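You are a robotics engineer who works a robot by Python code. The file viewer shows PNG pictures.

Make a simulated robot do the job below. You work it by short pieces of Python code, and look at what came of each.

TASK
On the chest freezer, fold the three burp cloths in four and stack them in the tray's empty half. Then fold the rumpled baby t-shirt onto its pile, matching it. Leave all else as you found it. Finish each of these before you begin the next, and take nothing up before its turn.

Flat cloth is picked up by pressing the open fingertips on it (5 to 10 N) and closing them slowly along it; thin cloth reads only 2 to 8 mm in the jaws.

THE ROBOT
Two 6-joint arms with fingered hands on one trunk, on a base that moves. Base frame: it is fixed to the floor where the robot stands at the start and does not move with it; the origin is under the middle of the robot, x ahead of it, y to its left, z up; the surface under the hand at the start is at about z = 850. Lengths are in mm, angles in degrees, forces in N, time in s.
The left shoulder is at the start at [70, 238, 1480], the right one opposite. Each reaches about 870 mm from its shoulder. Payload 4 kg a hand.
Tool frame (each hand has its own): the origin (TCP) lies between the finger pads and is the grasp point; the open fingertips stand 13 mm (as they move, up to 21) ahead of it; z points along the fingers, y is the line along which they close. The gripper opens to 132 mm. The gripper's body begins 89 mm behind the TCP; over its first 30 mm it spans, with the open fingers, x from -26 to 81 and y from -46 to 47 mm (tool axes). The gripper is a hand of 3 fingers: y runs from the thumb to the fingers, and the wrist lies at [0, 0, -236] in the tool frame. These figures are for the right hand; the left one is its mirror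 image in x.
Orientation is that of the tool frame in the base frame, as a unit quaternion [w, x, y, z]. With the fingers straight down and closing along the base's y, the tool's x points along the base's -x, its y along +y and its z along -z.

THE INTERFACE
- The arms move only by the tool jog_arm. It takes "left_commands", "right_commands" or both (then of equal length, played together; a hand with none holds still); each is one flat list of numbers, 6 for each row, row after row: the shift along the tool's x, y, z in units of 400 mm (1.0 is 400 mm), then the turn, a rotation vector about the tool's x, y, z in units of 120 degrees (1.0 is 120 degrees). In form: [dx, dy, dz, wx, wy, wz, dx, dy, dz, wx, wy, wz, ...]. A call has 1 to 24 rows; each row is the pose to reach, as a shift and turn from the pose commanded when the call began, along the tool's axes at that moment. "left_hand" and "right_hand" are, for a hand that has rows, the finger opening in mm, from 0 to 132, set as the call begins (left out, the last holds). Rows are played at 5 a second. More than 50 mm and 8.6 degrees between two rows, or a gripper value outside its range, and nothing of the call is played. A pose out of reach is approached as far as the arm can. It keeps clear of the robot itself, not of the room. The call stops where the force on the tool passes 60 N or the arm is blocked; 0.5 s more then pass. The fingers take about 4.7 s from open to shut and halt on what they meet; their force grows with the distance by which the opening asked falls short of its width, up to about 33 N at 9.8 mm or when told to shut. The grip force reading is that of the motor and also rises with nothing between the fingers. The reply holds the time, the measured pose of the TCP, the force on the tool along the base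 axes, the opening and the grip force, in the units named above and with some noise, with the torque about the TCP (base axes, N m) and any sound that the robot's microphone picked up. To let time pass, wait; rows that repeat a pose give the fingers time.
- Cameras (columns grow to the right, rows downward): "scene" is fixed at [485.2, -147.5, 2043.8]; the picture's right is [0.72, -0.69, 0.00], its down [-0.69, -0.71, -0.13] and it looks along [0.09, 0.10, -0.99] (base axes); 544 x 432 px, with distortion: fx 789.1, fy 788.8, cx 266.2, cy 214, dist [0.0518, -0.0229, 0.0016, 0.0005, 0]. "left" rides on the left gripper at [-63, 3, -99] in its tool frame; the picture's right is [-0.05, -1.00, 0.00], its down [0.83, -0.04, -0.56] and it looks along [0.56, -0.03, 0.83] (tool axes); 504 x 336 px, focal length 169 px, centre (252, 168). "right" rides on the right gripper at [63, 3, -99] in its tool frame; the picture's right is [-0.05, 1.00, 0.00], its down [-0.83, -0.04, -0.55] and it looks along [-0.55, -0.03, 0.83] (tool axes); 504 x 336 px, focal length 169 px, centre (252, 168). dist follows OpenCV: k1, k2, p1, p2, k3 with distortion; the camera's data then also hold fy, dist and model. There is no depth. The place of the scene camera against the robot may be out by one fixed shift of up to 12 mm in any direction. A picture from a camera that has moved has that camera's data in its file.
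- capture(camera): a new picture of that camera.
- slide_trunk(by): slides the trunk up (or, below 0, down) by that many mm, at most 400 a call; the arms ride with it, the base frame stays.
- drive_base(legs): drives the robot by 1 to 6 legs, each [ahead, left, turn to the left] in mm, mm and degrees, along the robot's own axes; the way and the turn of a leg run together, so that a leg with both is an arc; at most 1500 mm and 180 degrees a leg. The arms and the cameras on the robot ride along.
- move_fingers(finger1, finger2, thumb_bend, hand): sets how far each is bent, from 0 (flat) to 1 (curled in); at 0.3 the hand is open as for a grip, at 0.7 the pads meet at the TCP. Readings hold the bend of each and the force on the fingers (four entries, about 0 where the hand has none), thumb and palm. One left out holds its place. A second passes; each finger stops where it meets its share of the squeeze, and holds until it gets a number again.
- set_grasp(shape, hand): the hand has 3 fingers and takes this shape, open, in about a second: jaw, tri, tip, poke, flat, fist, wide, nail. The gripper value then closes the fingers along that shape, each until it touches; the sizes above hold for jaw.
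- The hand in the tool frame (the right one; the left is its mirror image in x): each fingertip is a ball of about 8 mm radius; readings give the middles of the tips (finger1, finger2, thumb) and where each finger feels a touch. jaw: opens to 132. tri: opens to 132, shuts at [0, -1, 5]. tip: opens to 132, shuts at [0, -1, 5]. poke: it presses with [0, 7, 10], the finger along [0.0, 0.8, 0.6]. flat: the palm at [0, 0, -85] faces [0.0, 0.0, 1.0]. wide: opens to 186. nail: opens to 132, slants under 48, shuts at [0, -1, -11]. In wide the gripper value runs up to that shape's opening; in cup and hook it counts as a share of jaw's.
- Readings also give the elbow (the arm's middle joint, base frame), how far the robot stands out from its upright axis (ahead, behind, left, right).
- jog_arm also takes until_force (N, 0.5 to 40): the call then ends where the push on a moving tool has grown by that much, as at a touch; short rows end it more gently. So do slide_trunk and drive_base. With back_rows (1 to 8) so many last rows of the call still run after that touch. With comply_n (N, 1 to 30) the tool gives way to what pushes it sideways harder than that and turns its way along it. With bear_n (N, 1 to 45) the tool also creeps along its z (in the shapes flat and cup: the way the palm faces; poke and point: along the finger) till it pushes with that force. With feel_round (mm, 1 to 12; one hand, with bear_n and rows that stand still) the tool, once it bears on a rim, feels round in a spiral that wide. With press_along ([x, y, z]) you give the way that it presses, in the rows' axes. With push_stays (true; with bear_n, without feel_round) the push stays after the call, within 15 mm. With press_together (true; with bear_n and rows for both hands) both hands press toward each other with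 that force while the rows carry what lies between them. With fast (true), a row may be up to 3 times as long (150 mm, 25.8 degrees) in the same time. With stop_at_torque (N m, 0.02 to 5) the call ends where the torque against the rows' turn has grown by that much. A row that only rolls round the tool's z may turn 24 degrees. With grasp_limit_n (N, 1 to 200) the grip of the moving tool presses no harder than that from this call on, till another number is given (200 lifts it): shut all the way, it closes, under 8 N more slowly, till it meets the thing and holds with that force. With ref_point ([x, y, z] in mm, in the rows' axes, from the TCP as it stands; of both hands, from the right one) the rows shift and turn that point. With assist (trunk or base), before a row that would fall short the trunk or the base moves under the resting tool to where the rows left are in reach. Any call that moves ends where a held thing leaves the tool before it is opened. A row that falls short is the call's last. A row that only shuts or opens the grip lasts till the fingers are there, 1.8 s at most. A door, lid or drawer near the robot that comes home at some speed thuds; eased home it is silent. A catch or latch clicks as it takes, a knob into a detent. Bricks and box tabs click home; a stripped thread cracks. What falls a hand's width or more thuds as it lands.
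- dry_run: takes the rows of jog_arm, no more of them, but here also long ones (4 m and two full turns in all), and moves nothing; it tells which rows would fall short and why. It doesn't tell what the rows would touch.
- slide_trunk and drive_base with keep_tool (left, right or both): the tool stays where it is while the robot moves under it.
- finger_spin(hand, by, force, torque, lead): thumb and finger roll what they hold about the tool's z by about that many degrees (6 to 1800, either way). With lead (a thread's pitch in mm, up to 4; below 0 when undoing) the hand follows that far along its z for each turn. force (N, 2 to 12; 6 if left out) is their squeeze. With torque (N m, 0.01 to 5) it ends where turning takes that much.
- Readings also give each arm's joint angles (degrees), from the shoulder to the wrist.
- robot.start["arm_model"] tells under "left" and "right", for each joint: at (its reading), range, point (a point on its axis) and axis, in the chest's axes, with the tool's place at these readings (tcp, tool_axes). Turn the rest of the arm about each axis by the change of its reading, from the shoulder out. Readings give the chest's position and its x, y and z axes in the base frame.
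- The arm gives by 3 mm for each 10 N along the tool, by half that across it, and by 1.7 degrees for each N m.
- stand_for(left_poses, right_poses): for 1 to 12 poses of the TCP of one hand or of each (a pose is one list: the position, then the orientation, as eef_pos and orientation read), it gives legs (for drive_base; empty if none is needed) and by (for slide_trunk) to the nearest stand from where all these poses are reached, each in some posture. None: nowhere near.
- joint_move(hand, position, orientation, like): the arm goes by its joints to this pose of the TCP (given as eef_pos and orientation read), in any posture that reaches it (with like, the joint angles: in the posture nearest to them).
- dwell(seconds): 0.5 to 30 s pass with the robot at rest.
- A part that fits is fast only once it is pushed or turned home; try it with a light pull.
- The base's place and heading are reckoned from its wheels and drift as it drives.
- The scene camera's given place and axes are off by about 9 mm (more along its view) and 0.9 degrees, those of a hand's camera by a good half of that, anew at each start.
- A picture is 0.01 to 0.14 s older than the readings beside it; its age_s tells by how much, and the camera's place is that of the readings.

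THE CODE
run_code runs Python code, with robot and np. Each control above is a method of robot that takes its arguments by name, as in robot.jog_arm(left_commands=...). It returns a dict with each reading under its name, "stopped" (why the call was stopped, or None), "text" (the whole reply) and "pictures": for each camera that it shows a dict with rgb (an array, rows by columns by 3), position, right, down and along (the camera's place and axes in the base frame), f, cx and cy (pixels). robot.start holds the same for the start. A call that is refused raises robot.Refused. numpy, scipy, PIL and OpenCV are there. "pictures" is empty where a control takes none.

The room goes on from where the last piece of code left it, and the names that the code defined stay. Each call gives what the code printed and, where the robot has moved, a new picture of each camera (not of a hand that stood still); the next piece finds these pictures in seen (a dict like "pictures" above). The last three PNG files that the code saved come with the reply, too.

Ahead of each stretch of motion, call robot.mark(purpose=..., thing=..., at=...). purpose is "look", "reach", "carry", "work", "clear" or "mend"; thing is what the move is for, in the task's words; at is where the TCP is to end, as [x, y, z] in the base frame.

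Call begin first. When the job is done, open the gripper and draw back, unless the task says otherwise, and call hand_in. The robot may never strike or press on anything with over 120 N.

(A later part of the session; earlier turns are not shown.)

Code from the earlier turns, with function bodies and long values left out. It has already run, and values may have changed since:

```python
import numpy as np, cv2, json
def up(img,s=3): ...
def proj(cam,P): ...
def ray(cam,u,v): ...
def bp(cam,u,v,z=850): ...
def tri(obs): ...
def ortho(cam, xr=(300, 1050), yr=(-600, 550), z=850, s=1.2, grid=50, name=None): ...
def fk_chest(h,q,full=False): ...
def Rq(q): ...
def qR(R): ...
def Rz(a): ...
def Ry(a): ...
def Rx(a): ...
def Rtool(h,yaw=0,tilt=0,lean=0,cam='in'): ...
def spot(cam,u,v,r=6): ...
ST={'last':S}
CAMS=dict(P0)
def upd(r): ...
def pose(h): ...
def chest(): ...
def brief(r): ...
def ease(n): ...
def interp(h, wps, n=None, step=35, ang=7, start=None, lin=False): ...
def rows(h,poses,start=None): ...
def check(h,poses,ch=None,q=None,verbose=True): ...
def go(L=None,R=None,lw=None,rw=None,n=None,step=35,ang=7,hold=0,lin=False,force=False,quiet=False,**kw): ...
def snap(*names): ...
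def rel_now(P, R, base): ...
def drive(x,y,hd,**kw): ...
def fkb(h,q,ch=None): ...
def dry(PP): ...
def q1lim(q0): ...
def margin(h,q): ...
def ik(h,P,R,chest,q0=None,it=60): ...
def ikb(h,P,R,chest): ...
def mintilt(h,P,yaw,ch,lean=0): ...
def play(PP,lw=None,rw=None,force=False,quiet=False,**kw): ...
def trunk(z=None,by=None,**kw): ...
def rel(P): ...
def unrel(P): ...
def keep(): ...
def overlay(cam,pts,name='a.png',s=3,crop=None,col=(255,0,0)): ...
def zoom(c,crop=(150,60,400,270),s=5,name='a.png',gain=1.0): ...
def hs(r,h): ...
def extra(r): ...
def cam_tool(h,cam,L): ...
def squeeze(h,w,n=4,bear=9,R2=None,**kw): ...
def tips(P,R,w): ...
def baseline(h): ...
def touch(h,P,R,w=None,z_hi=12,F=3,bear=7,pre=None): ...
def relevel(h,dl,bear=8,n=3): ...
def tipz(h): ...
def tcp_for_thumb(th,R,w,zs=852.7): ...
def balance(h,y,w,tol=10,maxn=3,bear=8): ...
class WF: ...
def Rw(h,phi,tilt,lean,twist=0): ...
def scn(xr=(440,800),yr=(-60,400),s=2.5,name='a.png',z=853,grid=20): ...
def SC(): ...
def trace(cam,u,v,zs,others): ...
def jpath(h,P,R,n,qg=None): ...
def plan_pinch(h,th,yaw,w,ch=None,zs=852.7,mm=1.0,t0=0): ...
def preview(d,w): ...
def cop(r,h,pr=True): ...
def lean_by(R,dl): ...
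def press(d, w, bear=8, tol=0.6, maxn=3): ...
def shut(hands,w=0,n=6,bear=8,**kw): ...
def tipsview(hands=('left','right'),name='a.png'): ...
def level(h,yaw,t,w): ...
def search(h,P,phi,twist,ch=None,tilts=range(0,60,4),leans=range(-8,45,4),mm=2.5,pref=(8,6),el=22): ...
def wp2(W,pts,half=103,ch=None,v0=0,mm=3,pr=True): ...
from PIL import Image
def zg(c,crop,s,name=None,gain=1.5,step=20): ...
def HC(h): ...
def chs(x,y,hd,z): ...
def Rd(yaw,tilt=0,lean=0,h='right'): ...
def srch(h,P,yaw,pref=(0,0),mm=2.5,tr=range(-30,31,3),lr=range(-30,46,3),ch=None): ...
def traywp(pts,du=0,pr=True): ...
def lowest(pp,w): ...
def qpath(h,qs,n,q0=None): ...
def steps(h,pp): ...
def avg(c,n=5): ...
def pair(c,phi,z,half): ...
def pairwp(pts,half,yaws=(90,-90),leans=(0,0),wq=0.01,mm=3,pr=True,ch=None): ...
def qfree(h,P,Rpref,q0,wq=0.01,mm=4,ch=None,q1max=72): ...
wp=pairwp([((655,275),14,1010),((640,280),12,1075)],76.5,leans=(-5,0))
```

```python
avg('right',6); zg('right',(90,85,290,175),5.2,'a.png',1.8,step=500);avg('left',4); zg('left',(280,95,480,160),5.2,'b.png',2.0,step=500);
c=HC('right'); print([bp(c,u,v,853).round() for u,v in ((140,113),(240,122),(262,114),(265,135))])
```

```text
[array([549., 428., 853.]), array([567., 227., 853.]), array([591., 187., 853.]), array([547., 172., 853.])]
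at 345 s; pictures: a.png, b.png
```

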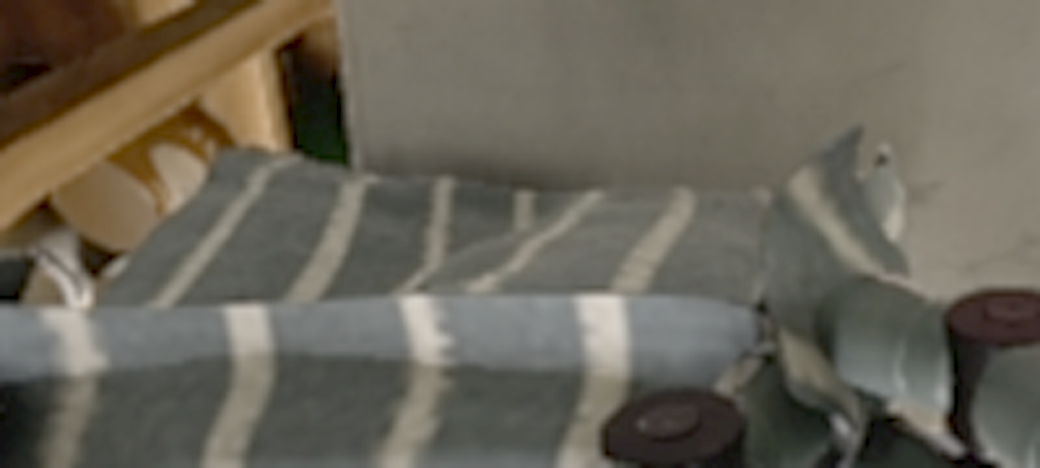

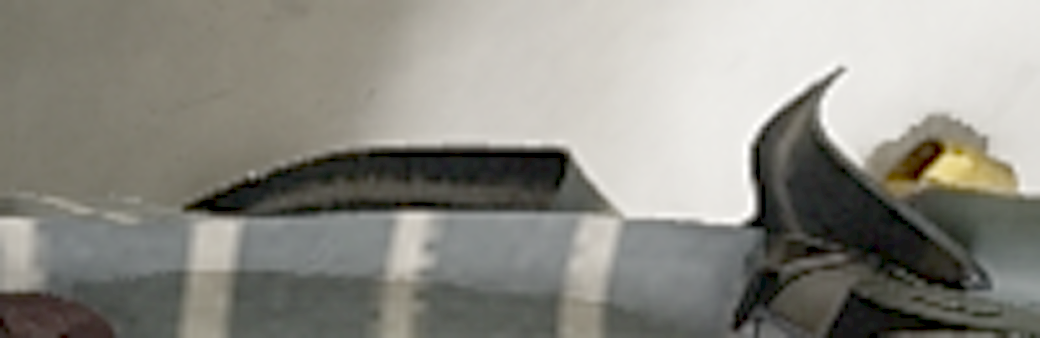

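```python
wp=pairwp([((652,238),10,1062),((672,228),8,1020),((682,232),8,975)],76.5,leans=(-5,0))
r=go(L=wp['left'],R=wp['right'],step=12,ang=4,hold=1)
avg('scene',3); scn((400,760),(60,420),2.6,'a.png'); avg('left',3);avg('right',3); zg('right',(100,100,350,290),4,'b.png',1.7,step=500);zg('left',(150,100,450,290),3.4,'c.png',1.7,step=500);
```

```text
left [ 639.  313. 1062.] 0.0 0 [64, -13, 0, 31, -1, -96, 84] | right [ 665.  163. 1062.] 0.1 8 [57, -16, 0, 44, -4, -108, 121] | 
left [ 661.  304. 1020.] 0.0 6 [61, -14, 0, 28, -2, -85, 83] | right [ 683.  152. 1020.] 0.0 3 [53, -16, 0, 45, -7, -100, 121] | 
left [671. 308. 975.] 0.1 12 [57, -14, 0, 28, -2, -74, 82] | right [693. 156. 975.] 0.0 0 [53, -15, 0, 36, -9, -90, 122] | 
NOTE ["left joints allow a turn about the tool's z of: [250.0, -90.0]", "right joints allow a turn about the tool's z of: [50.0, -290.0]"]
t 347.7 stopped None
  left [672.0, 306.9, 975.2] F [-0.1, -1.5, 0.1] w 4.0 gf 14.9 q [55.0, -14.0, 0.0, 32.1, -2.7, -75.7, 81.9]
  right [692.4, 155.5, 975.1] F [0.1, 1.0, 0.2] w 3.0 gf 14.7 q [52.0, -15.2, 0.0, 38.3, -9.0, -91.3, 121.6]
at 348 s; pictures: scene, right, left, a.png, b.png, c.png
```

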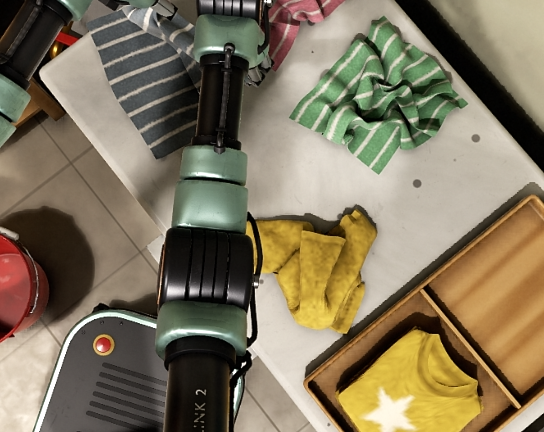

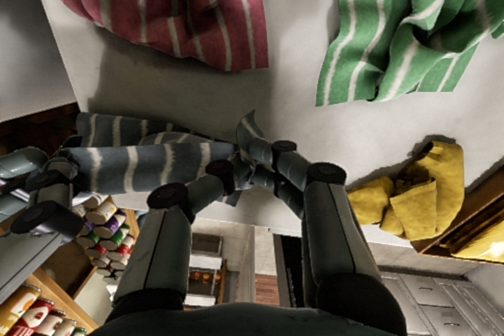

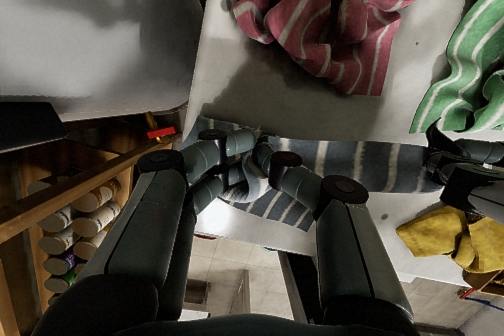

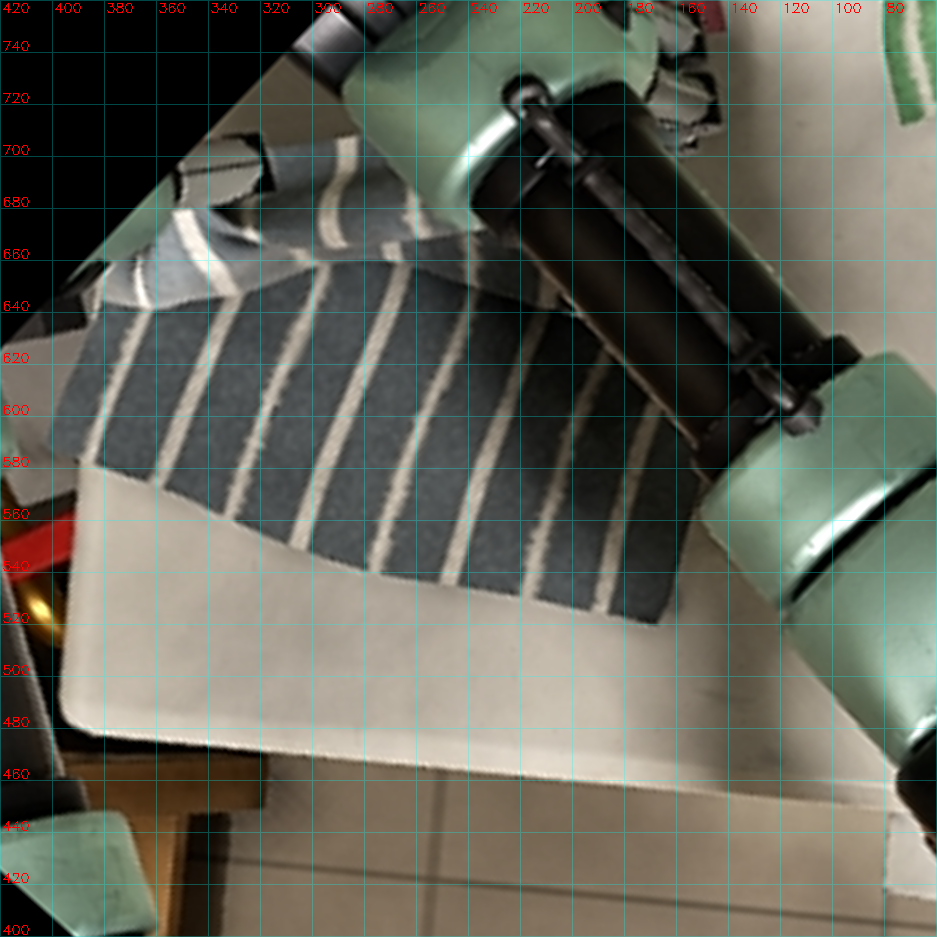

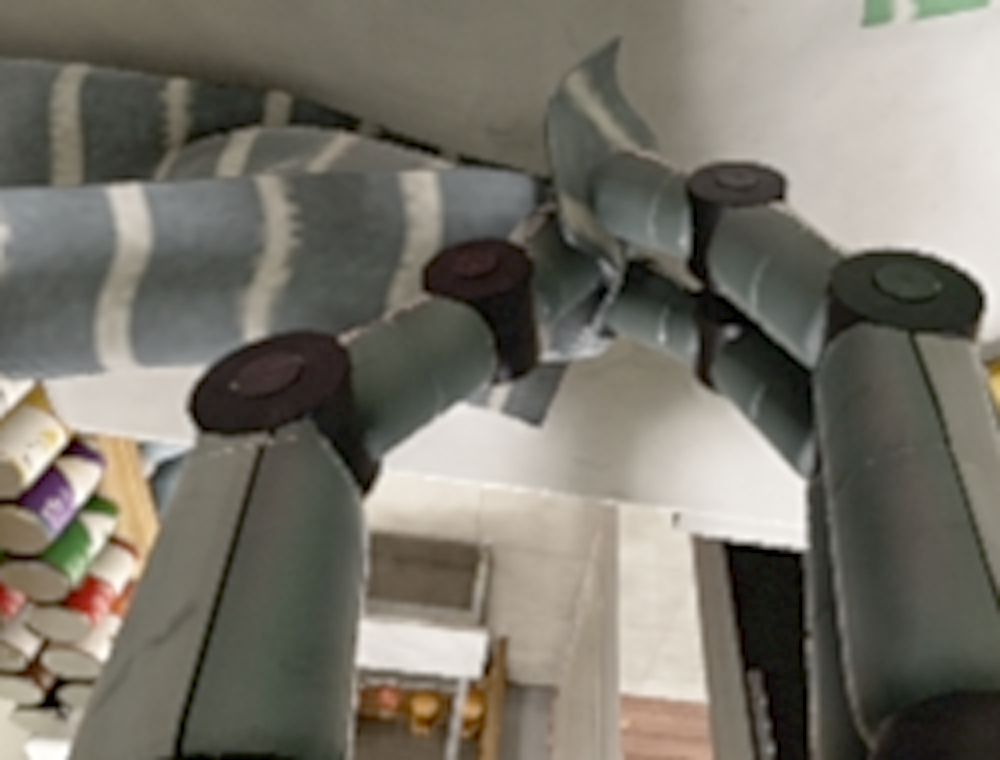

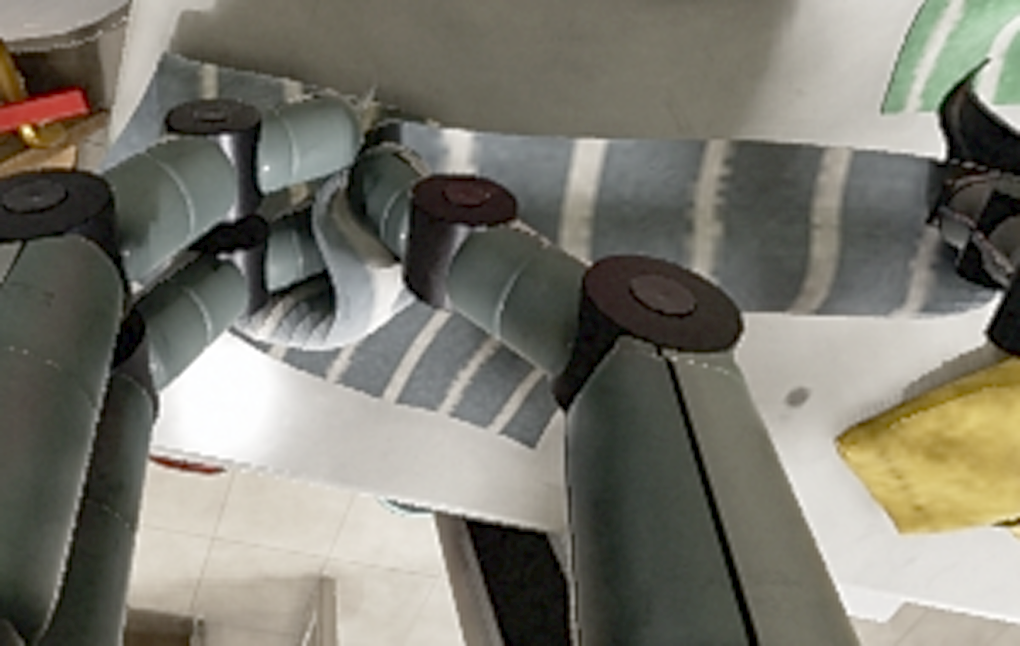

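```python
wp=pairwp([((625,225),0,1080),((590,215),-15,1160)],76.5,leans=(-5,0))
chB=chs(-75,-105,36,1402)
for b in ((-75,-105,36),(-60,-120,40),(-120,-100,33)):
    print(b); _=pairwp([((362,215),-35,1090)],76.5,leans=(-5,0),ch=chs(*b,1402))
```

```text
left [ 625.  302. 1080.] 0.0 0 [60, -14, 0, 42, -2, -105, 74] | right [ 625.  148. 1080.] 5.6 20 [40, -14, 0, 77, 9, -114, 137] | 
left [ 610.  289. 1160.] 6.9 19 [50, -17, 0, 74, -6, -114, 45] | right [ 570.  141. 1160.] 0.2 46 [26, -9, 0, 108, 38, -112, 160] | 
(-75, -105, 36)
left [ 406.  278. 1090.] 0.1 9 [67, -18, 0, 28, 1, -108, 37] | right [ 318.  152. 1090.] 45.1 71 [64, -27, 0, 21, -12, -121, 123] | 
(-60, -120, 40)
left [ 406.  278. 1090.] 0.1 12 [67, -18, 0, 28, 6, -106, 35] | right [ 318.  152. 1090.] 37.4 77 [68, -27, 0, 11, -13, -121, 123] | 
(-120, -100, 33)
left [ 406.  278. 1090.] 0.0 1 [68, -19, 0, 28, -3, -101, 40] | right [ 318.  152. 1090.] 33.8 64 [64, -25, 0, 24, -12, -119, 123] |
at 348 s; pictures: none, as the robot has not moved
```

```python
def pairwp(pts,half,yaws=(90,-90),leans=(0,0),wq=0.01,mm=3,pr=True,ch=None,q0=None):
    out={'left':[],'right':[]}; q={h:np.array(ST['last'][h+'_joint angles']) for h in out} if q0 is None else dict(q0)
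    for pt in pts:
        c,phi,z=pt[:3]; fw=pt[3] if len(pt)>3 else 0; PP=pair(c,phi,z,half)
        for i,h in enumerate(out):
            Rp=Rz(phi)@Ry(-fw)@Rtool(h,yaws[i],0,leans[i])
            q[h],p,r_,a=qfree(h,PP[i],Rp,q[h],wq=wq,mm=mm,ch=ch); out[h].append((PP[i],r_))
            if pr: print(h[0],PP[i].round(),round(np.linalg.norm(p-PP[i]),1),round(a),q[h].round().astype(int).tolist(),r_[:,2].round(2),end=' | ')
        if pr: print()
    ST['qend']=q
    return out
for b in ((86,-74,27.8),(100,-72,22)):
    print(b); _=pairwp([((690,205),4,1100,20),((740,195),0,1170,40),((785,195),-2,1165,45),((700,195),-2,1125,45),((600,195),-2,1050,45),((520,195),-3,960,50),((490,195),-3,910,55)],76.5,leans=(-5,-5),ch=chs(*b,1402))
```

```text
(86, -74, 27.8)
l [ 685.  281. 1100.] 0.0 3 [54, -16, 0, 55, 2, -94, 77] [ 0.32 -0.12 -0.94] | r [ 695.  129. 1100.] 0.1 16 [43, -13, 0, 77, -2, -110, 118] [ 0.08  0.21 -0.97] | 
l [ 740.  272. 1170.] 0.0 5 [53, -16, 0, 62, 11, -83, 70] [ 0.61 -0.17 -0.77] | r [ 740.  118. 1170.] 0.1 22 [43, -13, 0, 88, -8, -105, 114] [ 0.35  0.29 -0.89] | 
l [ 788.  271. 1165.] 0.0 1 [57, -16, 0, 49, 11, -67, 68] [ 0.7  -0.13 -0.71] | r [ 782.  119. 1165.] 0.1 18 [44, -13, 0, 83, -15, -95, 115] [ 0.49  0.23 -0.84] | 
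l [ 703.  271. 1125.] 0.1 8 [41, -12, 0, 74, 20, -81, 63] [ 0.66 -0.25 -0.71] | r [ 697.  119. 1125.] 0.2 36 [31, -10, 0, 98, 7, -101, 113] [ 0.26  0.47 -0.84] | 
l [ 603.  271. 1050.] 0.1 10 [18, -7, 0, 95, 29, -79, 58] [ 0.7  -0.27 -0.66] | r [ 597.  119. 1050.] 0.4 53 [3, -7, 0, 112, 32, -79, 99] [ 0.19  0.78 -0.6 ] | 
l [524. 271. 960.] 0.0 0 [-2, -5, 0, 103, 27, -62, 50] [ 0.75 -0.13 -0.64] | r [516. 119. 960.] 0.6 66 [-13, -7, 0, 104, 51, -62, 72] [ 0.11  0.89 -0.45] | 
l [494. 271. 910.] 0.0 1 [-9, -1, 0, 98, 39, -49, 40] [ 0.81 -0.13 -0.58] | r [486. 119. 910.] 0.6 70 [-16, -7, 0, 94, 67, -53, 45] [ 0.13  0.93 -0.34] | 
(100, -72, 22)
l [ 685.  281. 1100.] 0.0 0 [44, -11, 0, 73, 1, -100, 78] [ 0.34 -0.06 -0.94] | r [ 695.  129. 1100.] 0.2 28 [50, -15, 0, 62, 8, -110, 118] [-0.11  0.28 -0.95] | 
l [ 740.  272. 1170.] 0.0 0 [44, -12, 0, 80, 7, -87, 74] [ 0.64 -0.09 -0.77] | r [ 740.  118. 1170.] 0.2 33 [50, -15, 0, 76, 3, -107, 115] [ 0.16  0.36 -0.92] | 
l [ 788.  271. 1165.] 0.0 0 [48, -11, 0, 68, 11, -75, 71] [ 0.7  -0.11 -0.7 ] | r [ 782.  119. 1165.] 0.2 30 [50, -15, 0, 73, -3, -98, 113] [ 0.31  0.32 -0.89] | 
l [ 703.  271. 1125.] 0.0 0 [31, -10, 0, 91, 12, -82, 69] [ 0.7  -0.11 -0.71] | r [ 697.  119. 1125.] 0.4 49 [35, -11, 0, 89, 20, -102, 110] [ 0.08  0.58 -0.81] | 
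l [ 603.  271. 1050.] 0.0 0 [10, -5, 0, 108, 18, -79, 66] [ 0.7  -0.11 -0.71] | r [ 597.  119. 1050.] 0.7 67 [5, -7, 0, 102, 51, -77, 84] [ 0.06  0.9  -0.43] | 
l [524. 271. 960.] 0.0 1 [-9, 4, 0, 110, 30, -59, 59] [ 0.75 -0.12 -0.65] | r [516. 119. 960.] 0.9 79 [-7, -7, 0, 90, 69, -69, 53] [-0.03  0.97 -0.26] | 
l [494. 271. 910.] 0.0 1 [-16, 7, 0, 104, 42, -43, 48] [ 0.8  -0.13 -0.58] | r [486. 119. 910.] 1.0 82 [-8, -7, 0, 78, 81, -65, 26] [-0.    0.99 -0.16] |
at 348 s; pictures: none, as the robot has not moved
```

```python
for b,pts in (((86,-78,34),[((770,190),-2,1165,45),((700,190),-2,1125,45),((615,190),-2,1055,40)]),((86,-78,38),[((770,190),-2,1165,45),((700,190),-2,1125,45),((615,190),-2,1055,40)]),((-10,-100,37),[((615,190),-2,1055,40),((530,190),-3,970,50),((492,190),-3,912,60)])):
    print(b); _=pairwp(pts,76.5,leans=(-5,-5),ch=chs(*b,1402))
```

```text
(86, -78, 34)
l [ 773.  266. 1165.] 0.1 9 [68, -19, 0, 28, 24, -63, 59] [ 0.66 -0.27 -0.7 ] | r [ 767.  114. 1165.] 0.1 10 [36, -11, 0, 96, -23, -95, 116] [ 0.59  0.16 -0.79] | 
l [ 703.  266. 1125.] 0.1 17 [51, -15, 0, 54, 29, -80, 56] [ 0.6 -0.4 -0.7] | r [ 697.  114. 1125.] 0.2 26 [26, -9, 0, 107, -5, -101, 116] [ 0.4   0.35 -0.85] | 
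l [ 618.  266. 1055.] 0.2 21 [34, -11, 0, 71, 34, -87, 53] [ 0.56 -0.46 -0.69] | r [ 612.  114. 1055.] 0.3 37 [6, -7, 0, 117, 13, -90, 115] [ 0.26  0.57 -0.77] | 
(86, -78, 38)
l [ 773.  266. 1165.] 1.9 28 [61, -18, 0, 27, 56, -51, 31] [ 0.84 -0.41 -0.34] | r [ 767.  114. 1165.] 0.0 3 [31, -10, 0, 101, -31, -93, 117] [ 0.67  0.08 -0.73] | 
l [ 703.  266. 1125.] 0.1 22 [65, -18, 0, 28, 30, -75, 52] [ 0.51 -0.43 -0.74] | r [ 697.  114. 1125.] 0.1 19 [23, -8, 0, 112, -12, -100, 117] [ 0.49  0.28 -0.83] | 
l [ 618.  266. 1055.] 0.2 27 [44, -13, 0, 54, 36, -88, 49] [ 0.48 -0.55 -0.69] | r [ 612.  114. 1055.] 0.2 31 [5, -7, 0, 121, 4, -92, 119] [ 0.32  0.48 -0.82] | 
(-10, -100, 37)
l [ 618.  266. 1055.] 0.1 12 [59, -17, 0, 28, 28, -62, 50] [ 0.6  -0.32 -0.73] | r [ 612.  114. 1055.] 0.1 19 [24, -8, 0, 97, -11, -94, 121] [ 0.4   0.24 -0.89] | 
l [534. 266. 970.] 0.1 16 [33, -10, 0, 54, 43, -65, 33] [ 0.7  -0.4  -0.59] | r [526. 114. 970.] 0.3 38 [-3, -7, 0, 108, 9, -63, 108] [ 0.4   0.59 -0.71] | 
l [496. 266. 912.] 0.1 12 [21, -7, 0, 55, 60, -53, 12] [ 0.83 -0.34 -0.44] | r [488. 114. 912.] 0.3 47 [-14, -7, 0, 100, 28, -34, 81] [ 0.46  0.72 -0.52] |
at 348 s; pictures: none, as the robot has not moved
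```

```python
wp=pairwp([((672,205),5,1070,15),((670,160),-2,1172,30)],76.5,leans=(-5,-5))
robot.mark(purpose='mend',thing='blue burp cloth: lay it out flat with its side strips on top',at=[496,266,912])
r=go(L=wp['left'],R=wp['right'],step=14,ang=4)
drive(86,-78,34)
wp=pairwp([((760,190),-2,1172,45)],76.5,leans=(-5,-5))
r=go(L=wp['left'],R=wp['right'],step=10,ang=4,hold=4)
avg('scene',1); avg('left',1);avg('right',1); Image.fromarray(up(CAMS['left']['rgb'],2)).save('a.png'); Image.fromarray(up(CAMS['right']['rgb'],2)).save('b.png')
```

```text
l [ 665.  281. 1070.] 0.0 3 [53, -16, 0, 52, 1, -94, 78] [ 0.24 -0.11 -0.97] | r [ 679.  129. 1070.] 0.1 15 [42, -13, 0, 74, 0, -109, 119] [-0.    0.2  -0.98] | 
l [ 673.  236. 1172.] 0.1 14 [52, -15, 0, 68, 17, -102, 72] [ 0.41 -0.33 -0.85] | r [ 667.   84. 1172.] 3.1 24 [31, -11, 0, 109, 2, -113, 122] [ 0.29  0.41 -0.86] | 
NOTE ["left joints allow a turn about the tool's z of: [240.0, -100.0]", "right joints allow a turn about the tool's z of: [50.0, -290.0]"]
t 352.3 stopped None
  left [672.5, 237.1, 1171.6] F [-0.1, -0.2, 0.5] w 4.0 gf 15.3 q [51.7, -15.6, 0.0, 69.2, 16.9, -103.0, 72.5]
  right [666.9, 84.1, 1170.9] F [-0.3, 0.8, 0.3] w 3.0 gf 15.1 q [31.0, -12.3, 0.0, 110.6, 0.9, -113.9, 121.5]
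t 353.5 stopped None
  left [637.4, 293.7, 1171.3] F [-0.6, -0.3, -0.2] w 4.0 gf 15.2 q [51.5, -15.8, 0.0, 69.6, 16.5, -102.9, 72.3]
  right [647.9, 141.4, 1170.8] F [-0.4, 0.5, 0.5] w 3.0 gf 14.8 q [30.7, -12.2, 0.0, 111.0, 1.1, -113.5, 121.5]
[87.5, -79.0, 34.2] [90.1, -74.9, 1402.9]
l [ 763.  266. 1172.] 0.1 10 [70, -19, 0, 28, 22, -67, 61] [ 0.62 -0.27 -0.74] | r [ 757.  114. 1172.] 0.1 12 [35, -11, 0, 99, -21, -97, 115] [ 0.58  0.19 -0.8 ] | 
NOTE ["left joints allow a turn about the tool's z of: [230.0, -110.0]", "right joints allow a turn about the tool's z of: [50.0, -280.0]"]
t 358.5 stopped None
  left [761.1, 267.2, 1171.8] F [0.2, -0.1, 0.0] w 4.0 gf 15.3 q [67.4, -19.2, 0.0, 33.3, 20.7, -69.7, 62.1]
  right [756.6, 114.9, 1172.5] F [-0.6, 0.1, 0.6] w 3.0 gf 15.0 q [35.0, -11.4, 0.0, 99.7, -20.9, -97.5, 114.4]
at 359 s; pictures: scene, right, left, a.png, b.png
```

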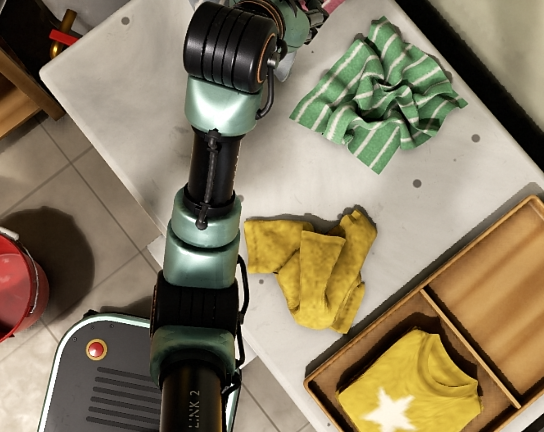

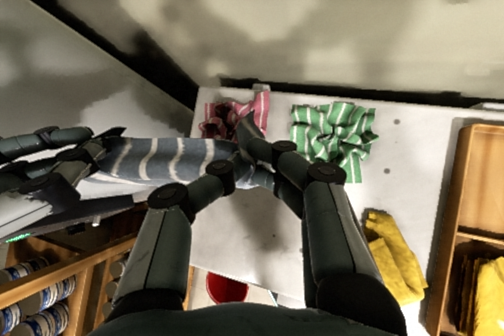

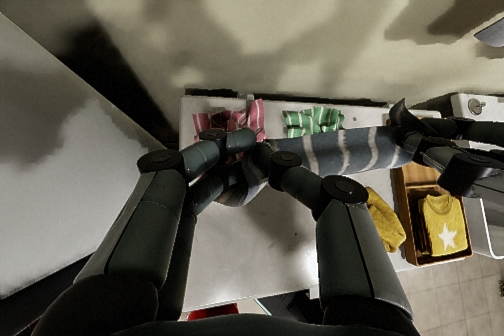

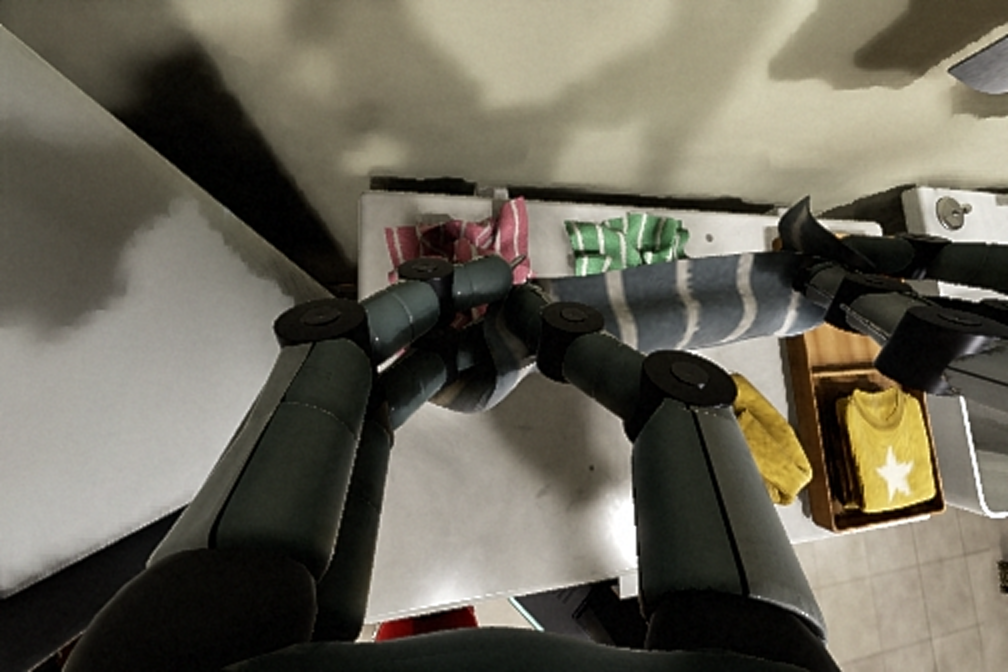

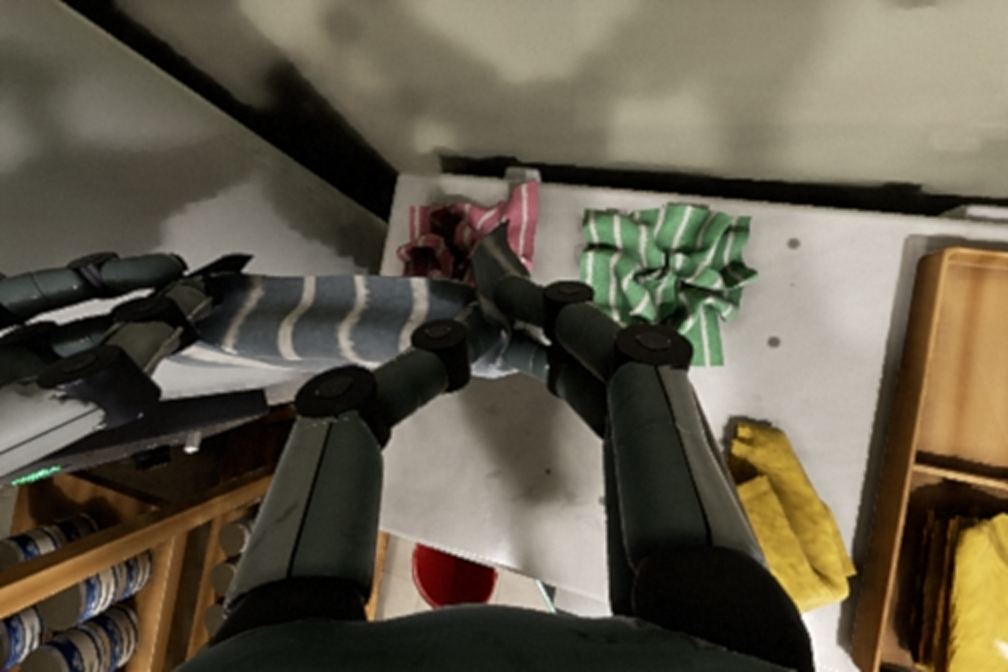

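```python
wp=pairwp([((742,190),-2,1140,45),((690,190),-2,1108,42),((610,190),-2,1045,40)],76.5,leans=(-5,-5))
r=go(L=wp['left'],R=wp['right'],step=18,ang=4,hold=1)
avg('scene',1); avg('left',1);avg('right',1); zg('left',(130,0,450,220),3.2,'a.png',1.5,step=500); zg('right',(100,0,420,220),3.2,'b.png',1.5,step=500);
```

```text
l [ 745.  266. 1140.] 0.1 13 [64, -18, 0, 33, 24, -70, 58] [ 0.59 -0.31 -0.74] | r [ 739.  114. 1140.] 0.1 16 [30, -10, 0, 101, -15, -96, 115] [ 0.52  0.24 -0.82] | 
l [ 693.  266. 1108.] 0.1 18 [51, -15, 0, 51, 27, -81, 56] [ 0.56 -0.4  -0.73] | r [ 687.  114. 1108.] 0.2 25 [25, -8, 0, 106, -4, -102, 117] [ 0.36  0.34 -0.87] | 
l [ 613.  266. 1045.] 0.2 22 [33, -11, 0, 70, 34, -86, 52] [ 0.56 -0.47 -0.69] | r [ 607.  114. 1045.] 0.3 37 [5, -7, 0, 117, 13, -88, 114] [ 0.26  0.57 -0.78] | 
NOTE ["left joints allow a turn about the tool's z of: [220.0, -120.0]", "right joints allow a turn about the tool's z of: [50.0, -280.0]"]
t 363.4 stopped None
  left [613.9, 266.2, 1045.4] F [-0.6, -0.3, -0.1] w 4.0 gf 15.3 q [33.0, -10.8, 0.0, 71.7, 34.2, -86.2, 52.1]
  right [607.5, 112.9, 1045.0] F [-0.3, 0.6, 0.7] w 3.0 gf 14.8 q [4.4, -7.2, 0.0, 117.7, 12.7, -88.2, 114.3]
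at 363 s; pictures: scene, right, left, a.png, b.png
```

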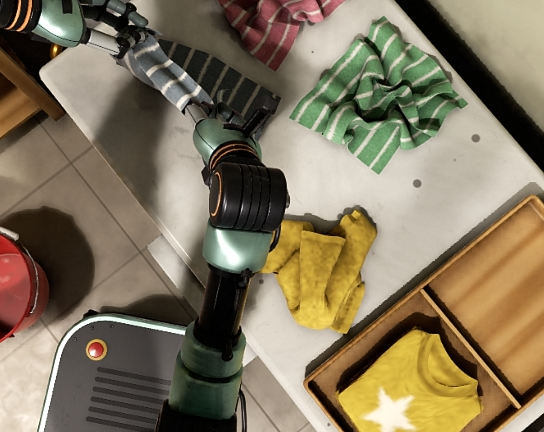

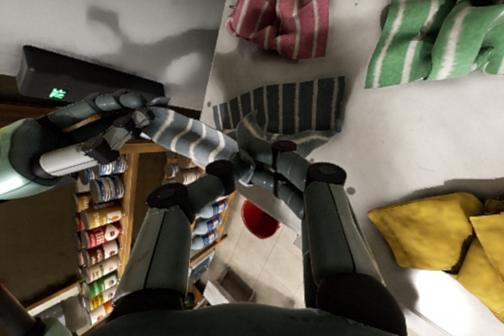

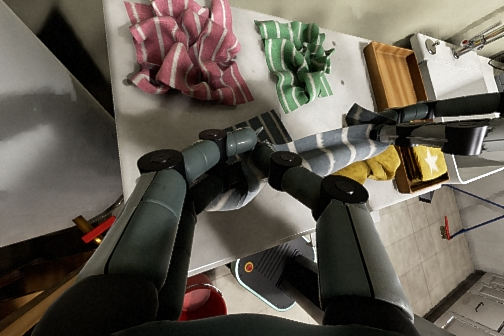

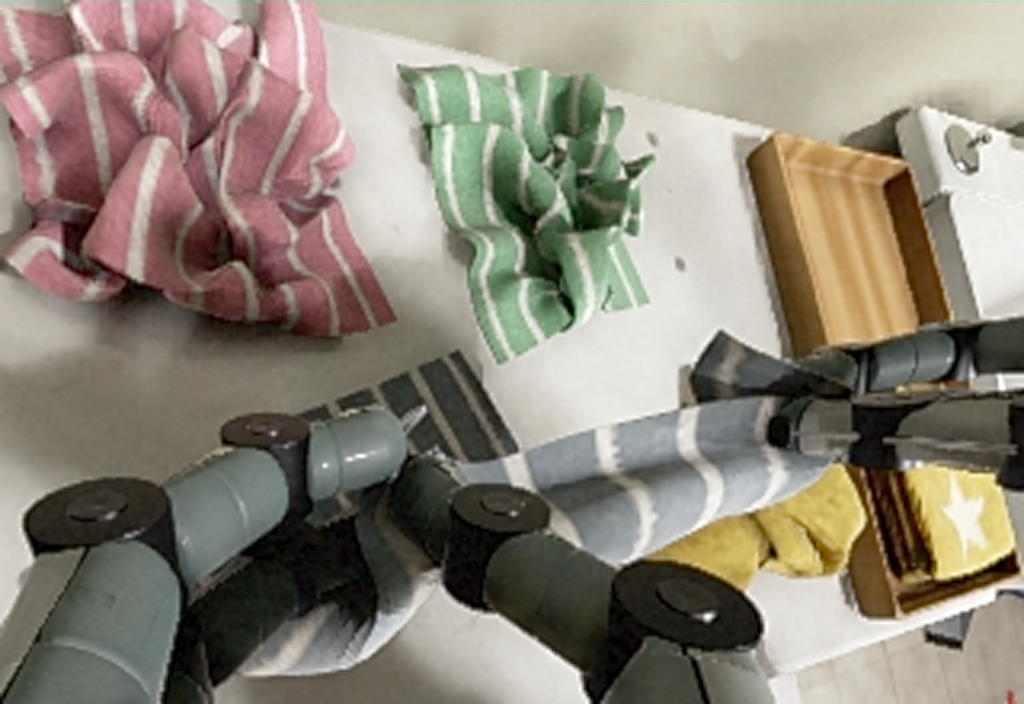

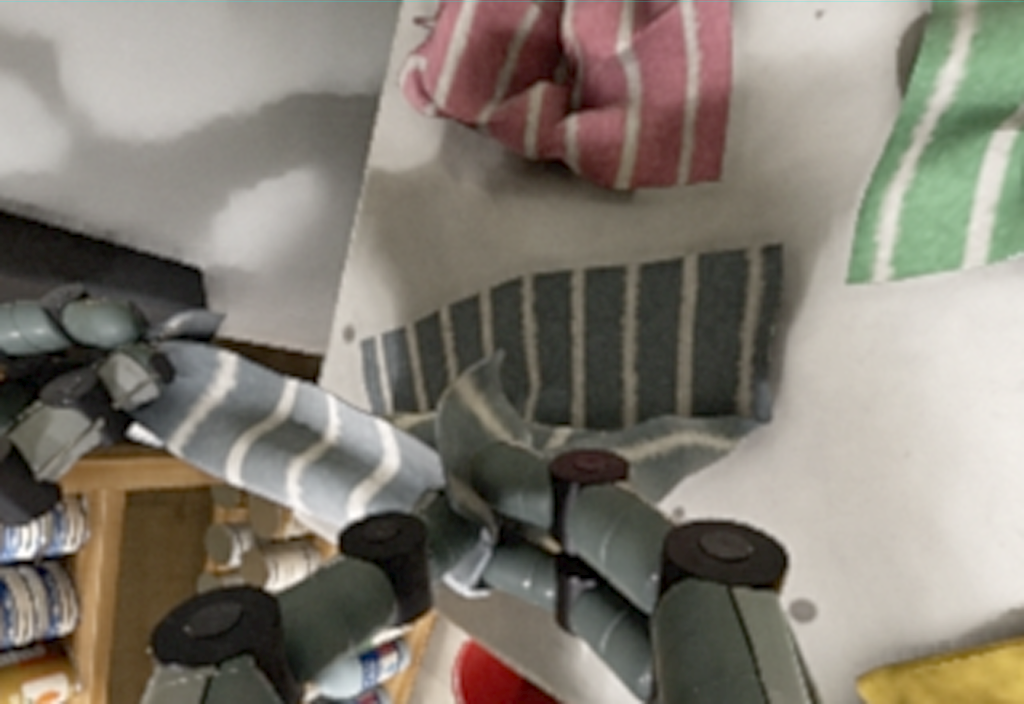

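```python
c=HC('right'); print([bp(c,u,v,853).round() for u,v in ((213,106),(344,76),(341,130),(217,130))])
scn((440,800),(20,420),2.4,'a.png');
```

```text
[array([636., 345., 853.]), array([719., 105., 853.]), array([647.,  83., 853.]), array([589., 322., 853.])]
at 363 s; pictures: a.png
```

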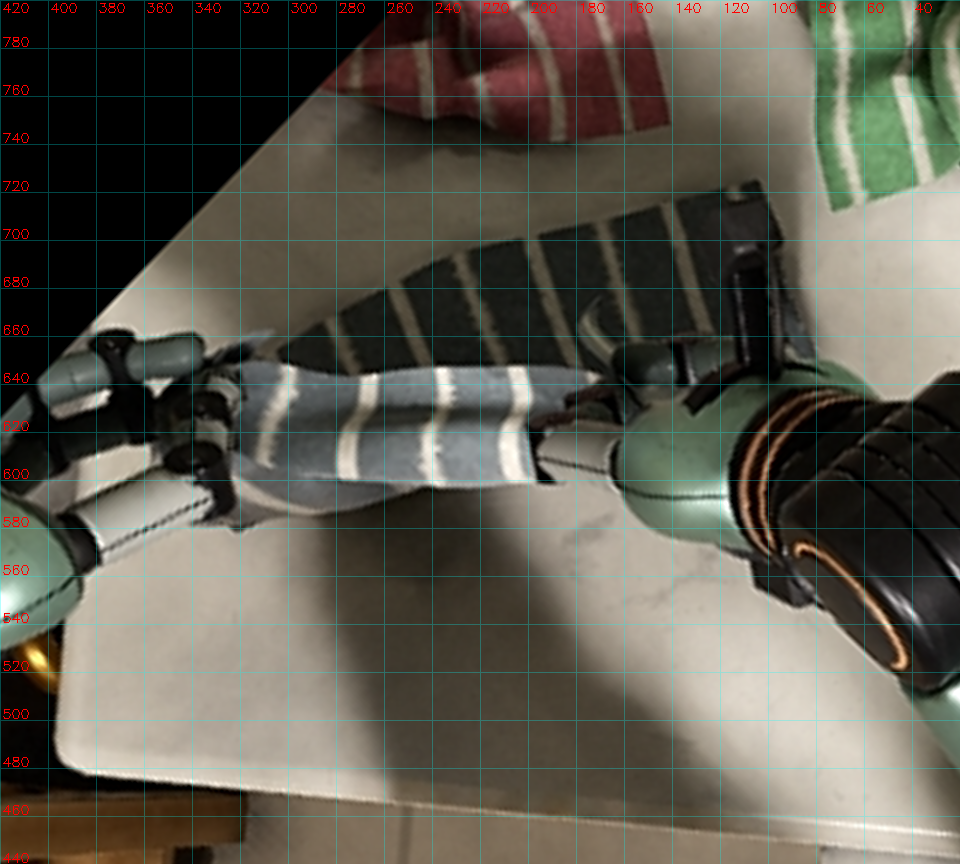

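```python
W2=WF((682,226),19)
def c2(u,v=-4): return tuple(W2.p(u,v,0)[:2])
wp=pairwp([(c2(-42),12,1005,30),(c2(-22),19,958,30),(c2(-60),19,940,38),(c2(-96),19,918,45),(c2(-114),19,897,48)],76.5,leans=(-3,-3))
```

```text
l [ 628.  283. 1005.] 0.2 24 [45, -14, 0, 51, 19, -84, 70] [ 0.38 -0.34 -0.86] | r [ 659.  134. 1005.] 0.1 21 [17, -7, 0, 98, 6, -88, 108] [ 0.24  0.42 -0.87] | 
l [638. 287. 958.] 0.2 23 [50, -15, 0, 34, 12, -73, 77] [ 0.33 -0.25 -0.91] | r [687. 143. 958.] 0.1 13 [19, -7, 0, 86, 2, -77, 102] [ 0.3   0.38 -0.87] | 
l [602. 275. 940.] 0.2 32 [30, -10, 0, 59, 31, -73, 62] [ 0.55 -0.39 -0.74] | r [651. 130. 940.] 0.1 19 [5, -7, 0, 96, 8, -65, 95] [ 0.36  0.51 -0.78] | 
l [568. 263. 918.] 0.3 34 [14, -7, 0, 70, 50, -59, 42] [ 0.77 -0.36 -0.52] | r [617. 119. 918.] 0.2 23 [-5, -7, 0, 99, 14, -53, 87] [ 0.4   0.6  -0.69] | 
l [551. 257. 897.] 0.3 32 [8, -7, 0, 71, 56, -52, 33] [ 0.83 -0.3  -0.47] | r [600. 113. 897.] 0.2 25 [-9, -7, 0, 98, 18, -44, 81] [ 0.43  0.63 -0.64] |
at 363 s; pictures: none, as the robot has not moved
```

```python
pts=[(c2(-42),12,1005,35),(c2(-22),19,958,35),(c2(-60),19,940,38),(c2(-96),19,918,45),(c2(-114),19,897,48)]
for b in ((-10,-115,29),(-50,-140,30)):
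    print(b); _=pairwp([((610,190),-2,1045,40)]+pts,76.5,leans=(-3,-3),ch=chs(*b,1402))
```

```text
(-10, -115, 29)
l [ 613.  266. 1045.] 0.0 3 [41, -13, 0, 61, 13, -69, 61] [ 0.63 -0.12 -0.77] | r [ 607.  114. 1045.] 0.2 36 [36, -11, 0, 78, 3, -95, 118] [ 0.14  0.35 -0.92] | 
l [ 628.  283. 1005.] 0.0 3 [47, -14, 0, 45, 1, -60, 79] [ 0.56  0.02 -0.83] | r [ 659.  134. 1005.] 0.1 16 [41, -13, 0, 60, -7, -78, 109] [ 0.3   0.27 -0.91] | 
l [638. 287. 958.] 0.0 1 [51, -15, 0, 28, -7, -44, 91] [ 0.57  0.13 -0.81] | r [687. 143. 958.] 0.0 5 [41, -13, 0, 48, -13, -60, 107] [ 0.44  0.27 -0.86] | 
l [602. 275. 940.] 0.1 10 [42, -13, 0, 43, 4, -55, 81] [ 0.55 -0.01 -0.83] | r [651. 130. 940.] 0.1 15 [33, -10, 0, 60, -1, -64, 98] [ 0.34  0.38 -0.86] | 
l [568. 263. 918.] 0.1 17 [29, -9, 0, 57, 20, -52, 66] [ 0.67 -0.12 -0.73] | r [617. 119. 918.] 0.2 25 [18, -7, 0, 73, 19, -50, 82] [ 0.38  0.62 -0.69] | 
l [551. 257. 897.] 0.1 19 [24, -8, 0, 59, 29, -47, 58] [ 0.73 -0.14 -0.67] | r [600. 113. 897.] 0.2 27 [13, -7, 0, 73, 24, -43, 74] [ 0.41  0.65 -0.64] | 
(-50, -140, 30)
l [ 613.  266. 1045.] 0.0 1 [53, -12, 0, 38, 13, -57, 61] [ 0.65 -0.07 -0.76] | r [ 607.  114. 1045.] 0.2 27 [47, -14, 0, 57, -12, -89, 126] [ 0.24  0.14 -0.96] | 
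l [ 628.  283. 1005.] 0.2 11 [53, -14, 0, 28, 0, -37, 79] [ 0.71  0.12 -0.7 ] | r [ 659.  134. 1005.] 0.0 5 [47, -14, 0, 46, -20, -65, 118] [ 0.47  0.18 -0.86] | 
l [638. 287. 958.] 15.6 24 [47, -14, 0, 24, 0, -13, 83] [ 0.84  0.21 -0.51] | r [687. 143. 958.] 0.0 3 [51, -12, 0, 28, -19, -44, 116] [ 0.55  0.27 -0.79] | 
l [602. 275. 940.] 0.3 10 [46, -14, 0, 28, 0, -28, 83] [ 0.73  0.14 -0.67] | r [651. 130. 940.] 0.0 5 [41, -13, 0, 43, -17, -52, 111] [ 0.5   0.27 -0.83] | 
l [568. 263. 918.] 0.1 9 [40, -12, 0, 38, 9, -40, 74] [ 0.67  0.03 -0.74] | r [617. 119. 918.] 0.1 17 [30, -10, 0, 58, 0, -52, 97] [ 0.42  0.44 -0.79] | 
l [551. 257. 897.] 0.1 11 [34, -11, 0, 42, 18, -36, 65] [ 0.72 -0.   -0.69] | r [600. 113. 897.] 0.2 21 [25, -8, 0, 60, 9, -46, 89] [ 0.41  0.52 -0.75] |
at 363 s; pictures: none, as the robot has not moved
```

```python
drive(-12,-116,29,keep_tool='both')
wp=pairwp(pts,76.5,leans=(-3,-3),pr=False)
r=go(L=wp['left'],R=wp['right'],step=14,ang=4.5,hold=1)
avg('scene',1); avg('left',1);avg('right',1); zg('left',(100,0,480,240),2.7,'a.png',1.5,step=500); zg('right',(40,0,420,240),2.7,'b.png',1.5,step=500);scn((440,800),(20,420),2.4,'c.png');
```

```text
t 366.8 stopped None
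  left [614.9, 268.8, 1044.2] F [-0.4, 0.2, 0.1] w 4.0 gf 15.1 q [58.0, -4.5, 0.0, 28.0, 42.9, -69.1, 42.7]
  right [608.0, 115.3, 1044.8] F [-0.1, 0.6, 0.4] w 3.0 gf 14.9 q [24.6, -7.6, 0.0, 89.7, 14.6, -81.4, 110.3]
[-12.6, -112.8, 29.2] [-9.1, -111.0, 1402.9]
NOTE ["left joints allow a turn about the tool's z of: [230.0, -110.0]", "right joints allow a turn about the tool's z of: [90.0, -240.0]"]
t 371.8 stopped None
  left [549.5, 257.4, 897.1] F [-0.4, 0.0, 0.2] w 3.8 gf 15.1 q [24.1, -8.4, 0.0, 58.5, 28.5, -47.1, 58.2]
  right [600.7, 112.6, 896.9] F [-0.4, 0.8, 0.8] w 3.0 gf 14.8 q [12.9, -7.0, 0.0, 73.6, 21.6, -43.2, 76.3]
at 372 s; pictures: scene, right, left, a.png, b.png, c.png
```

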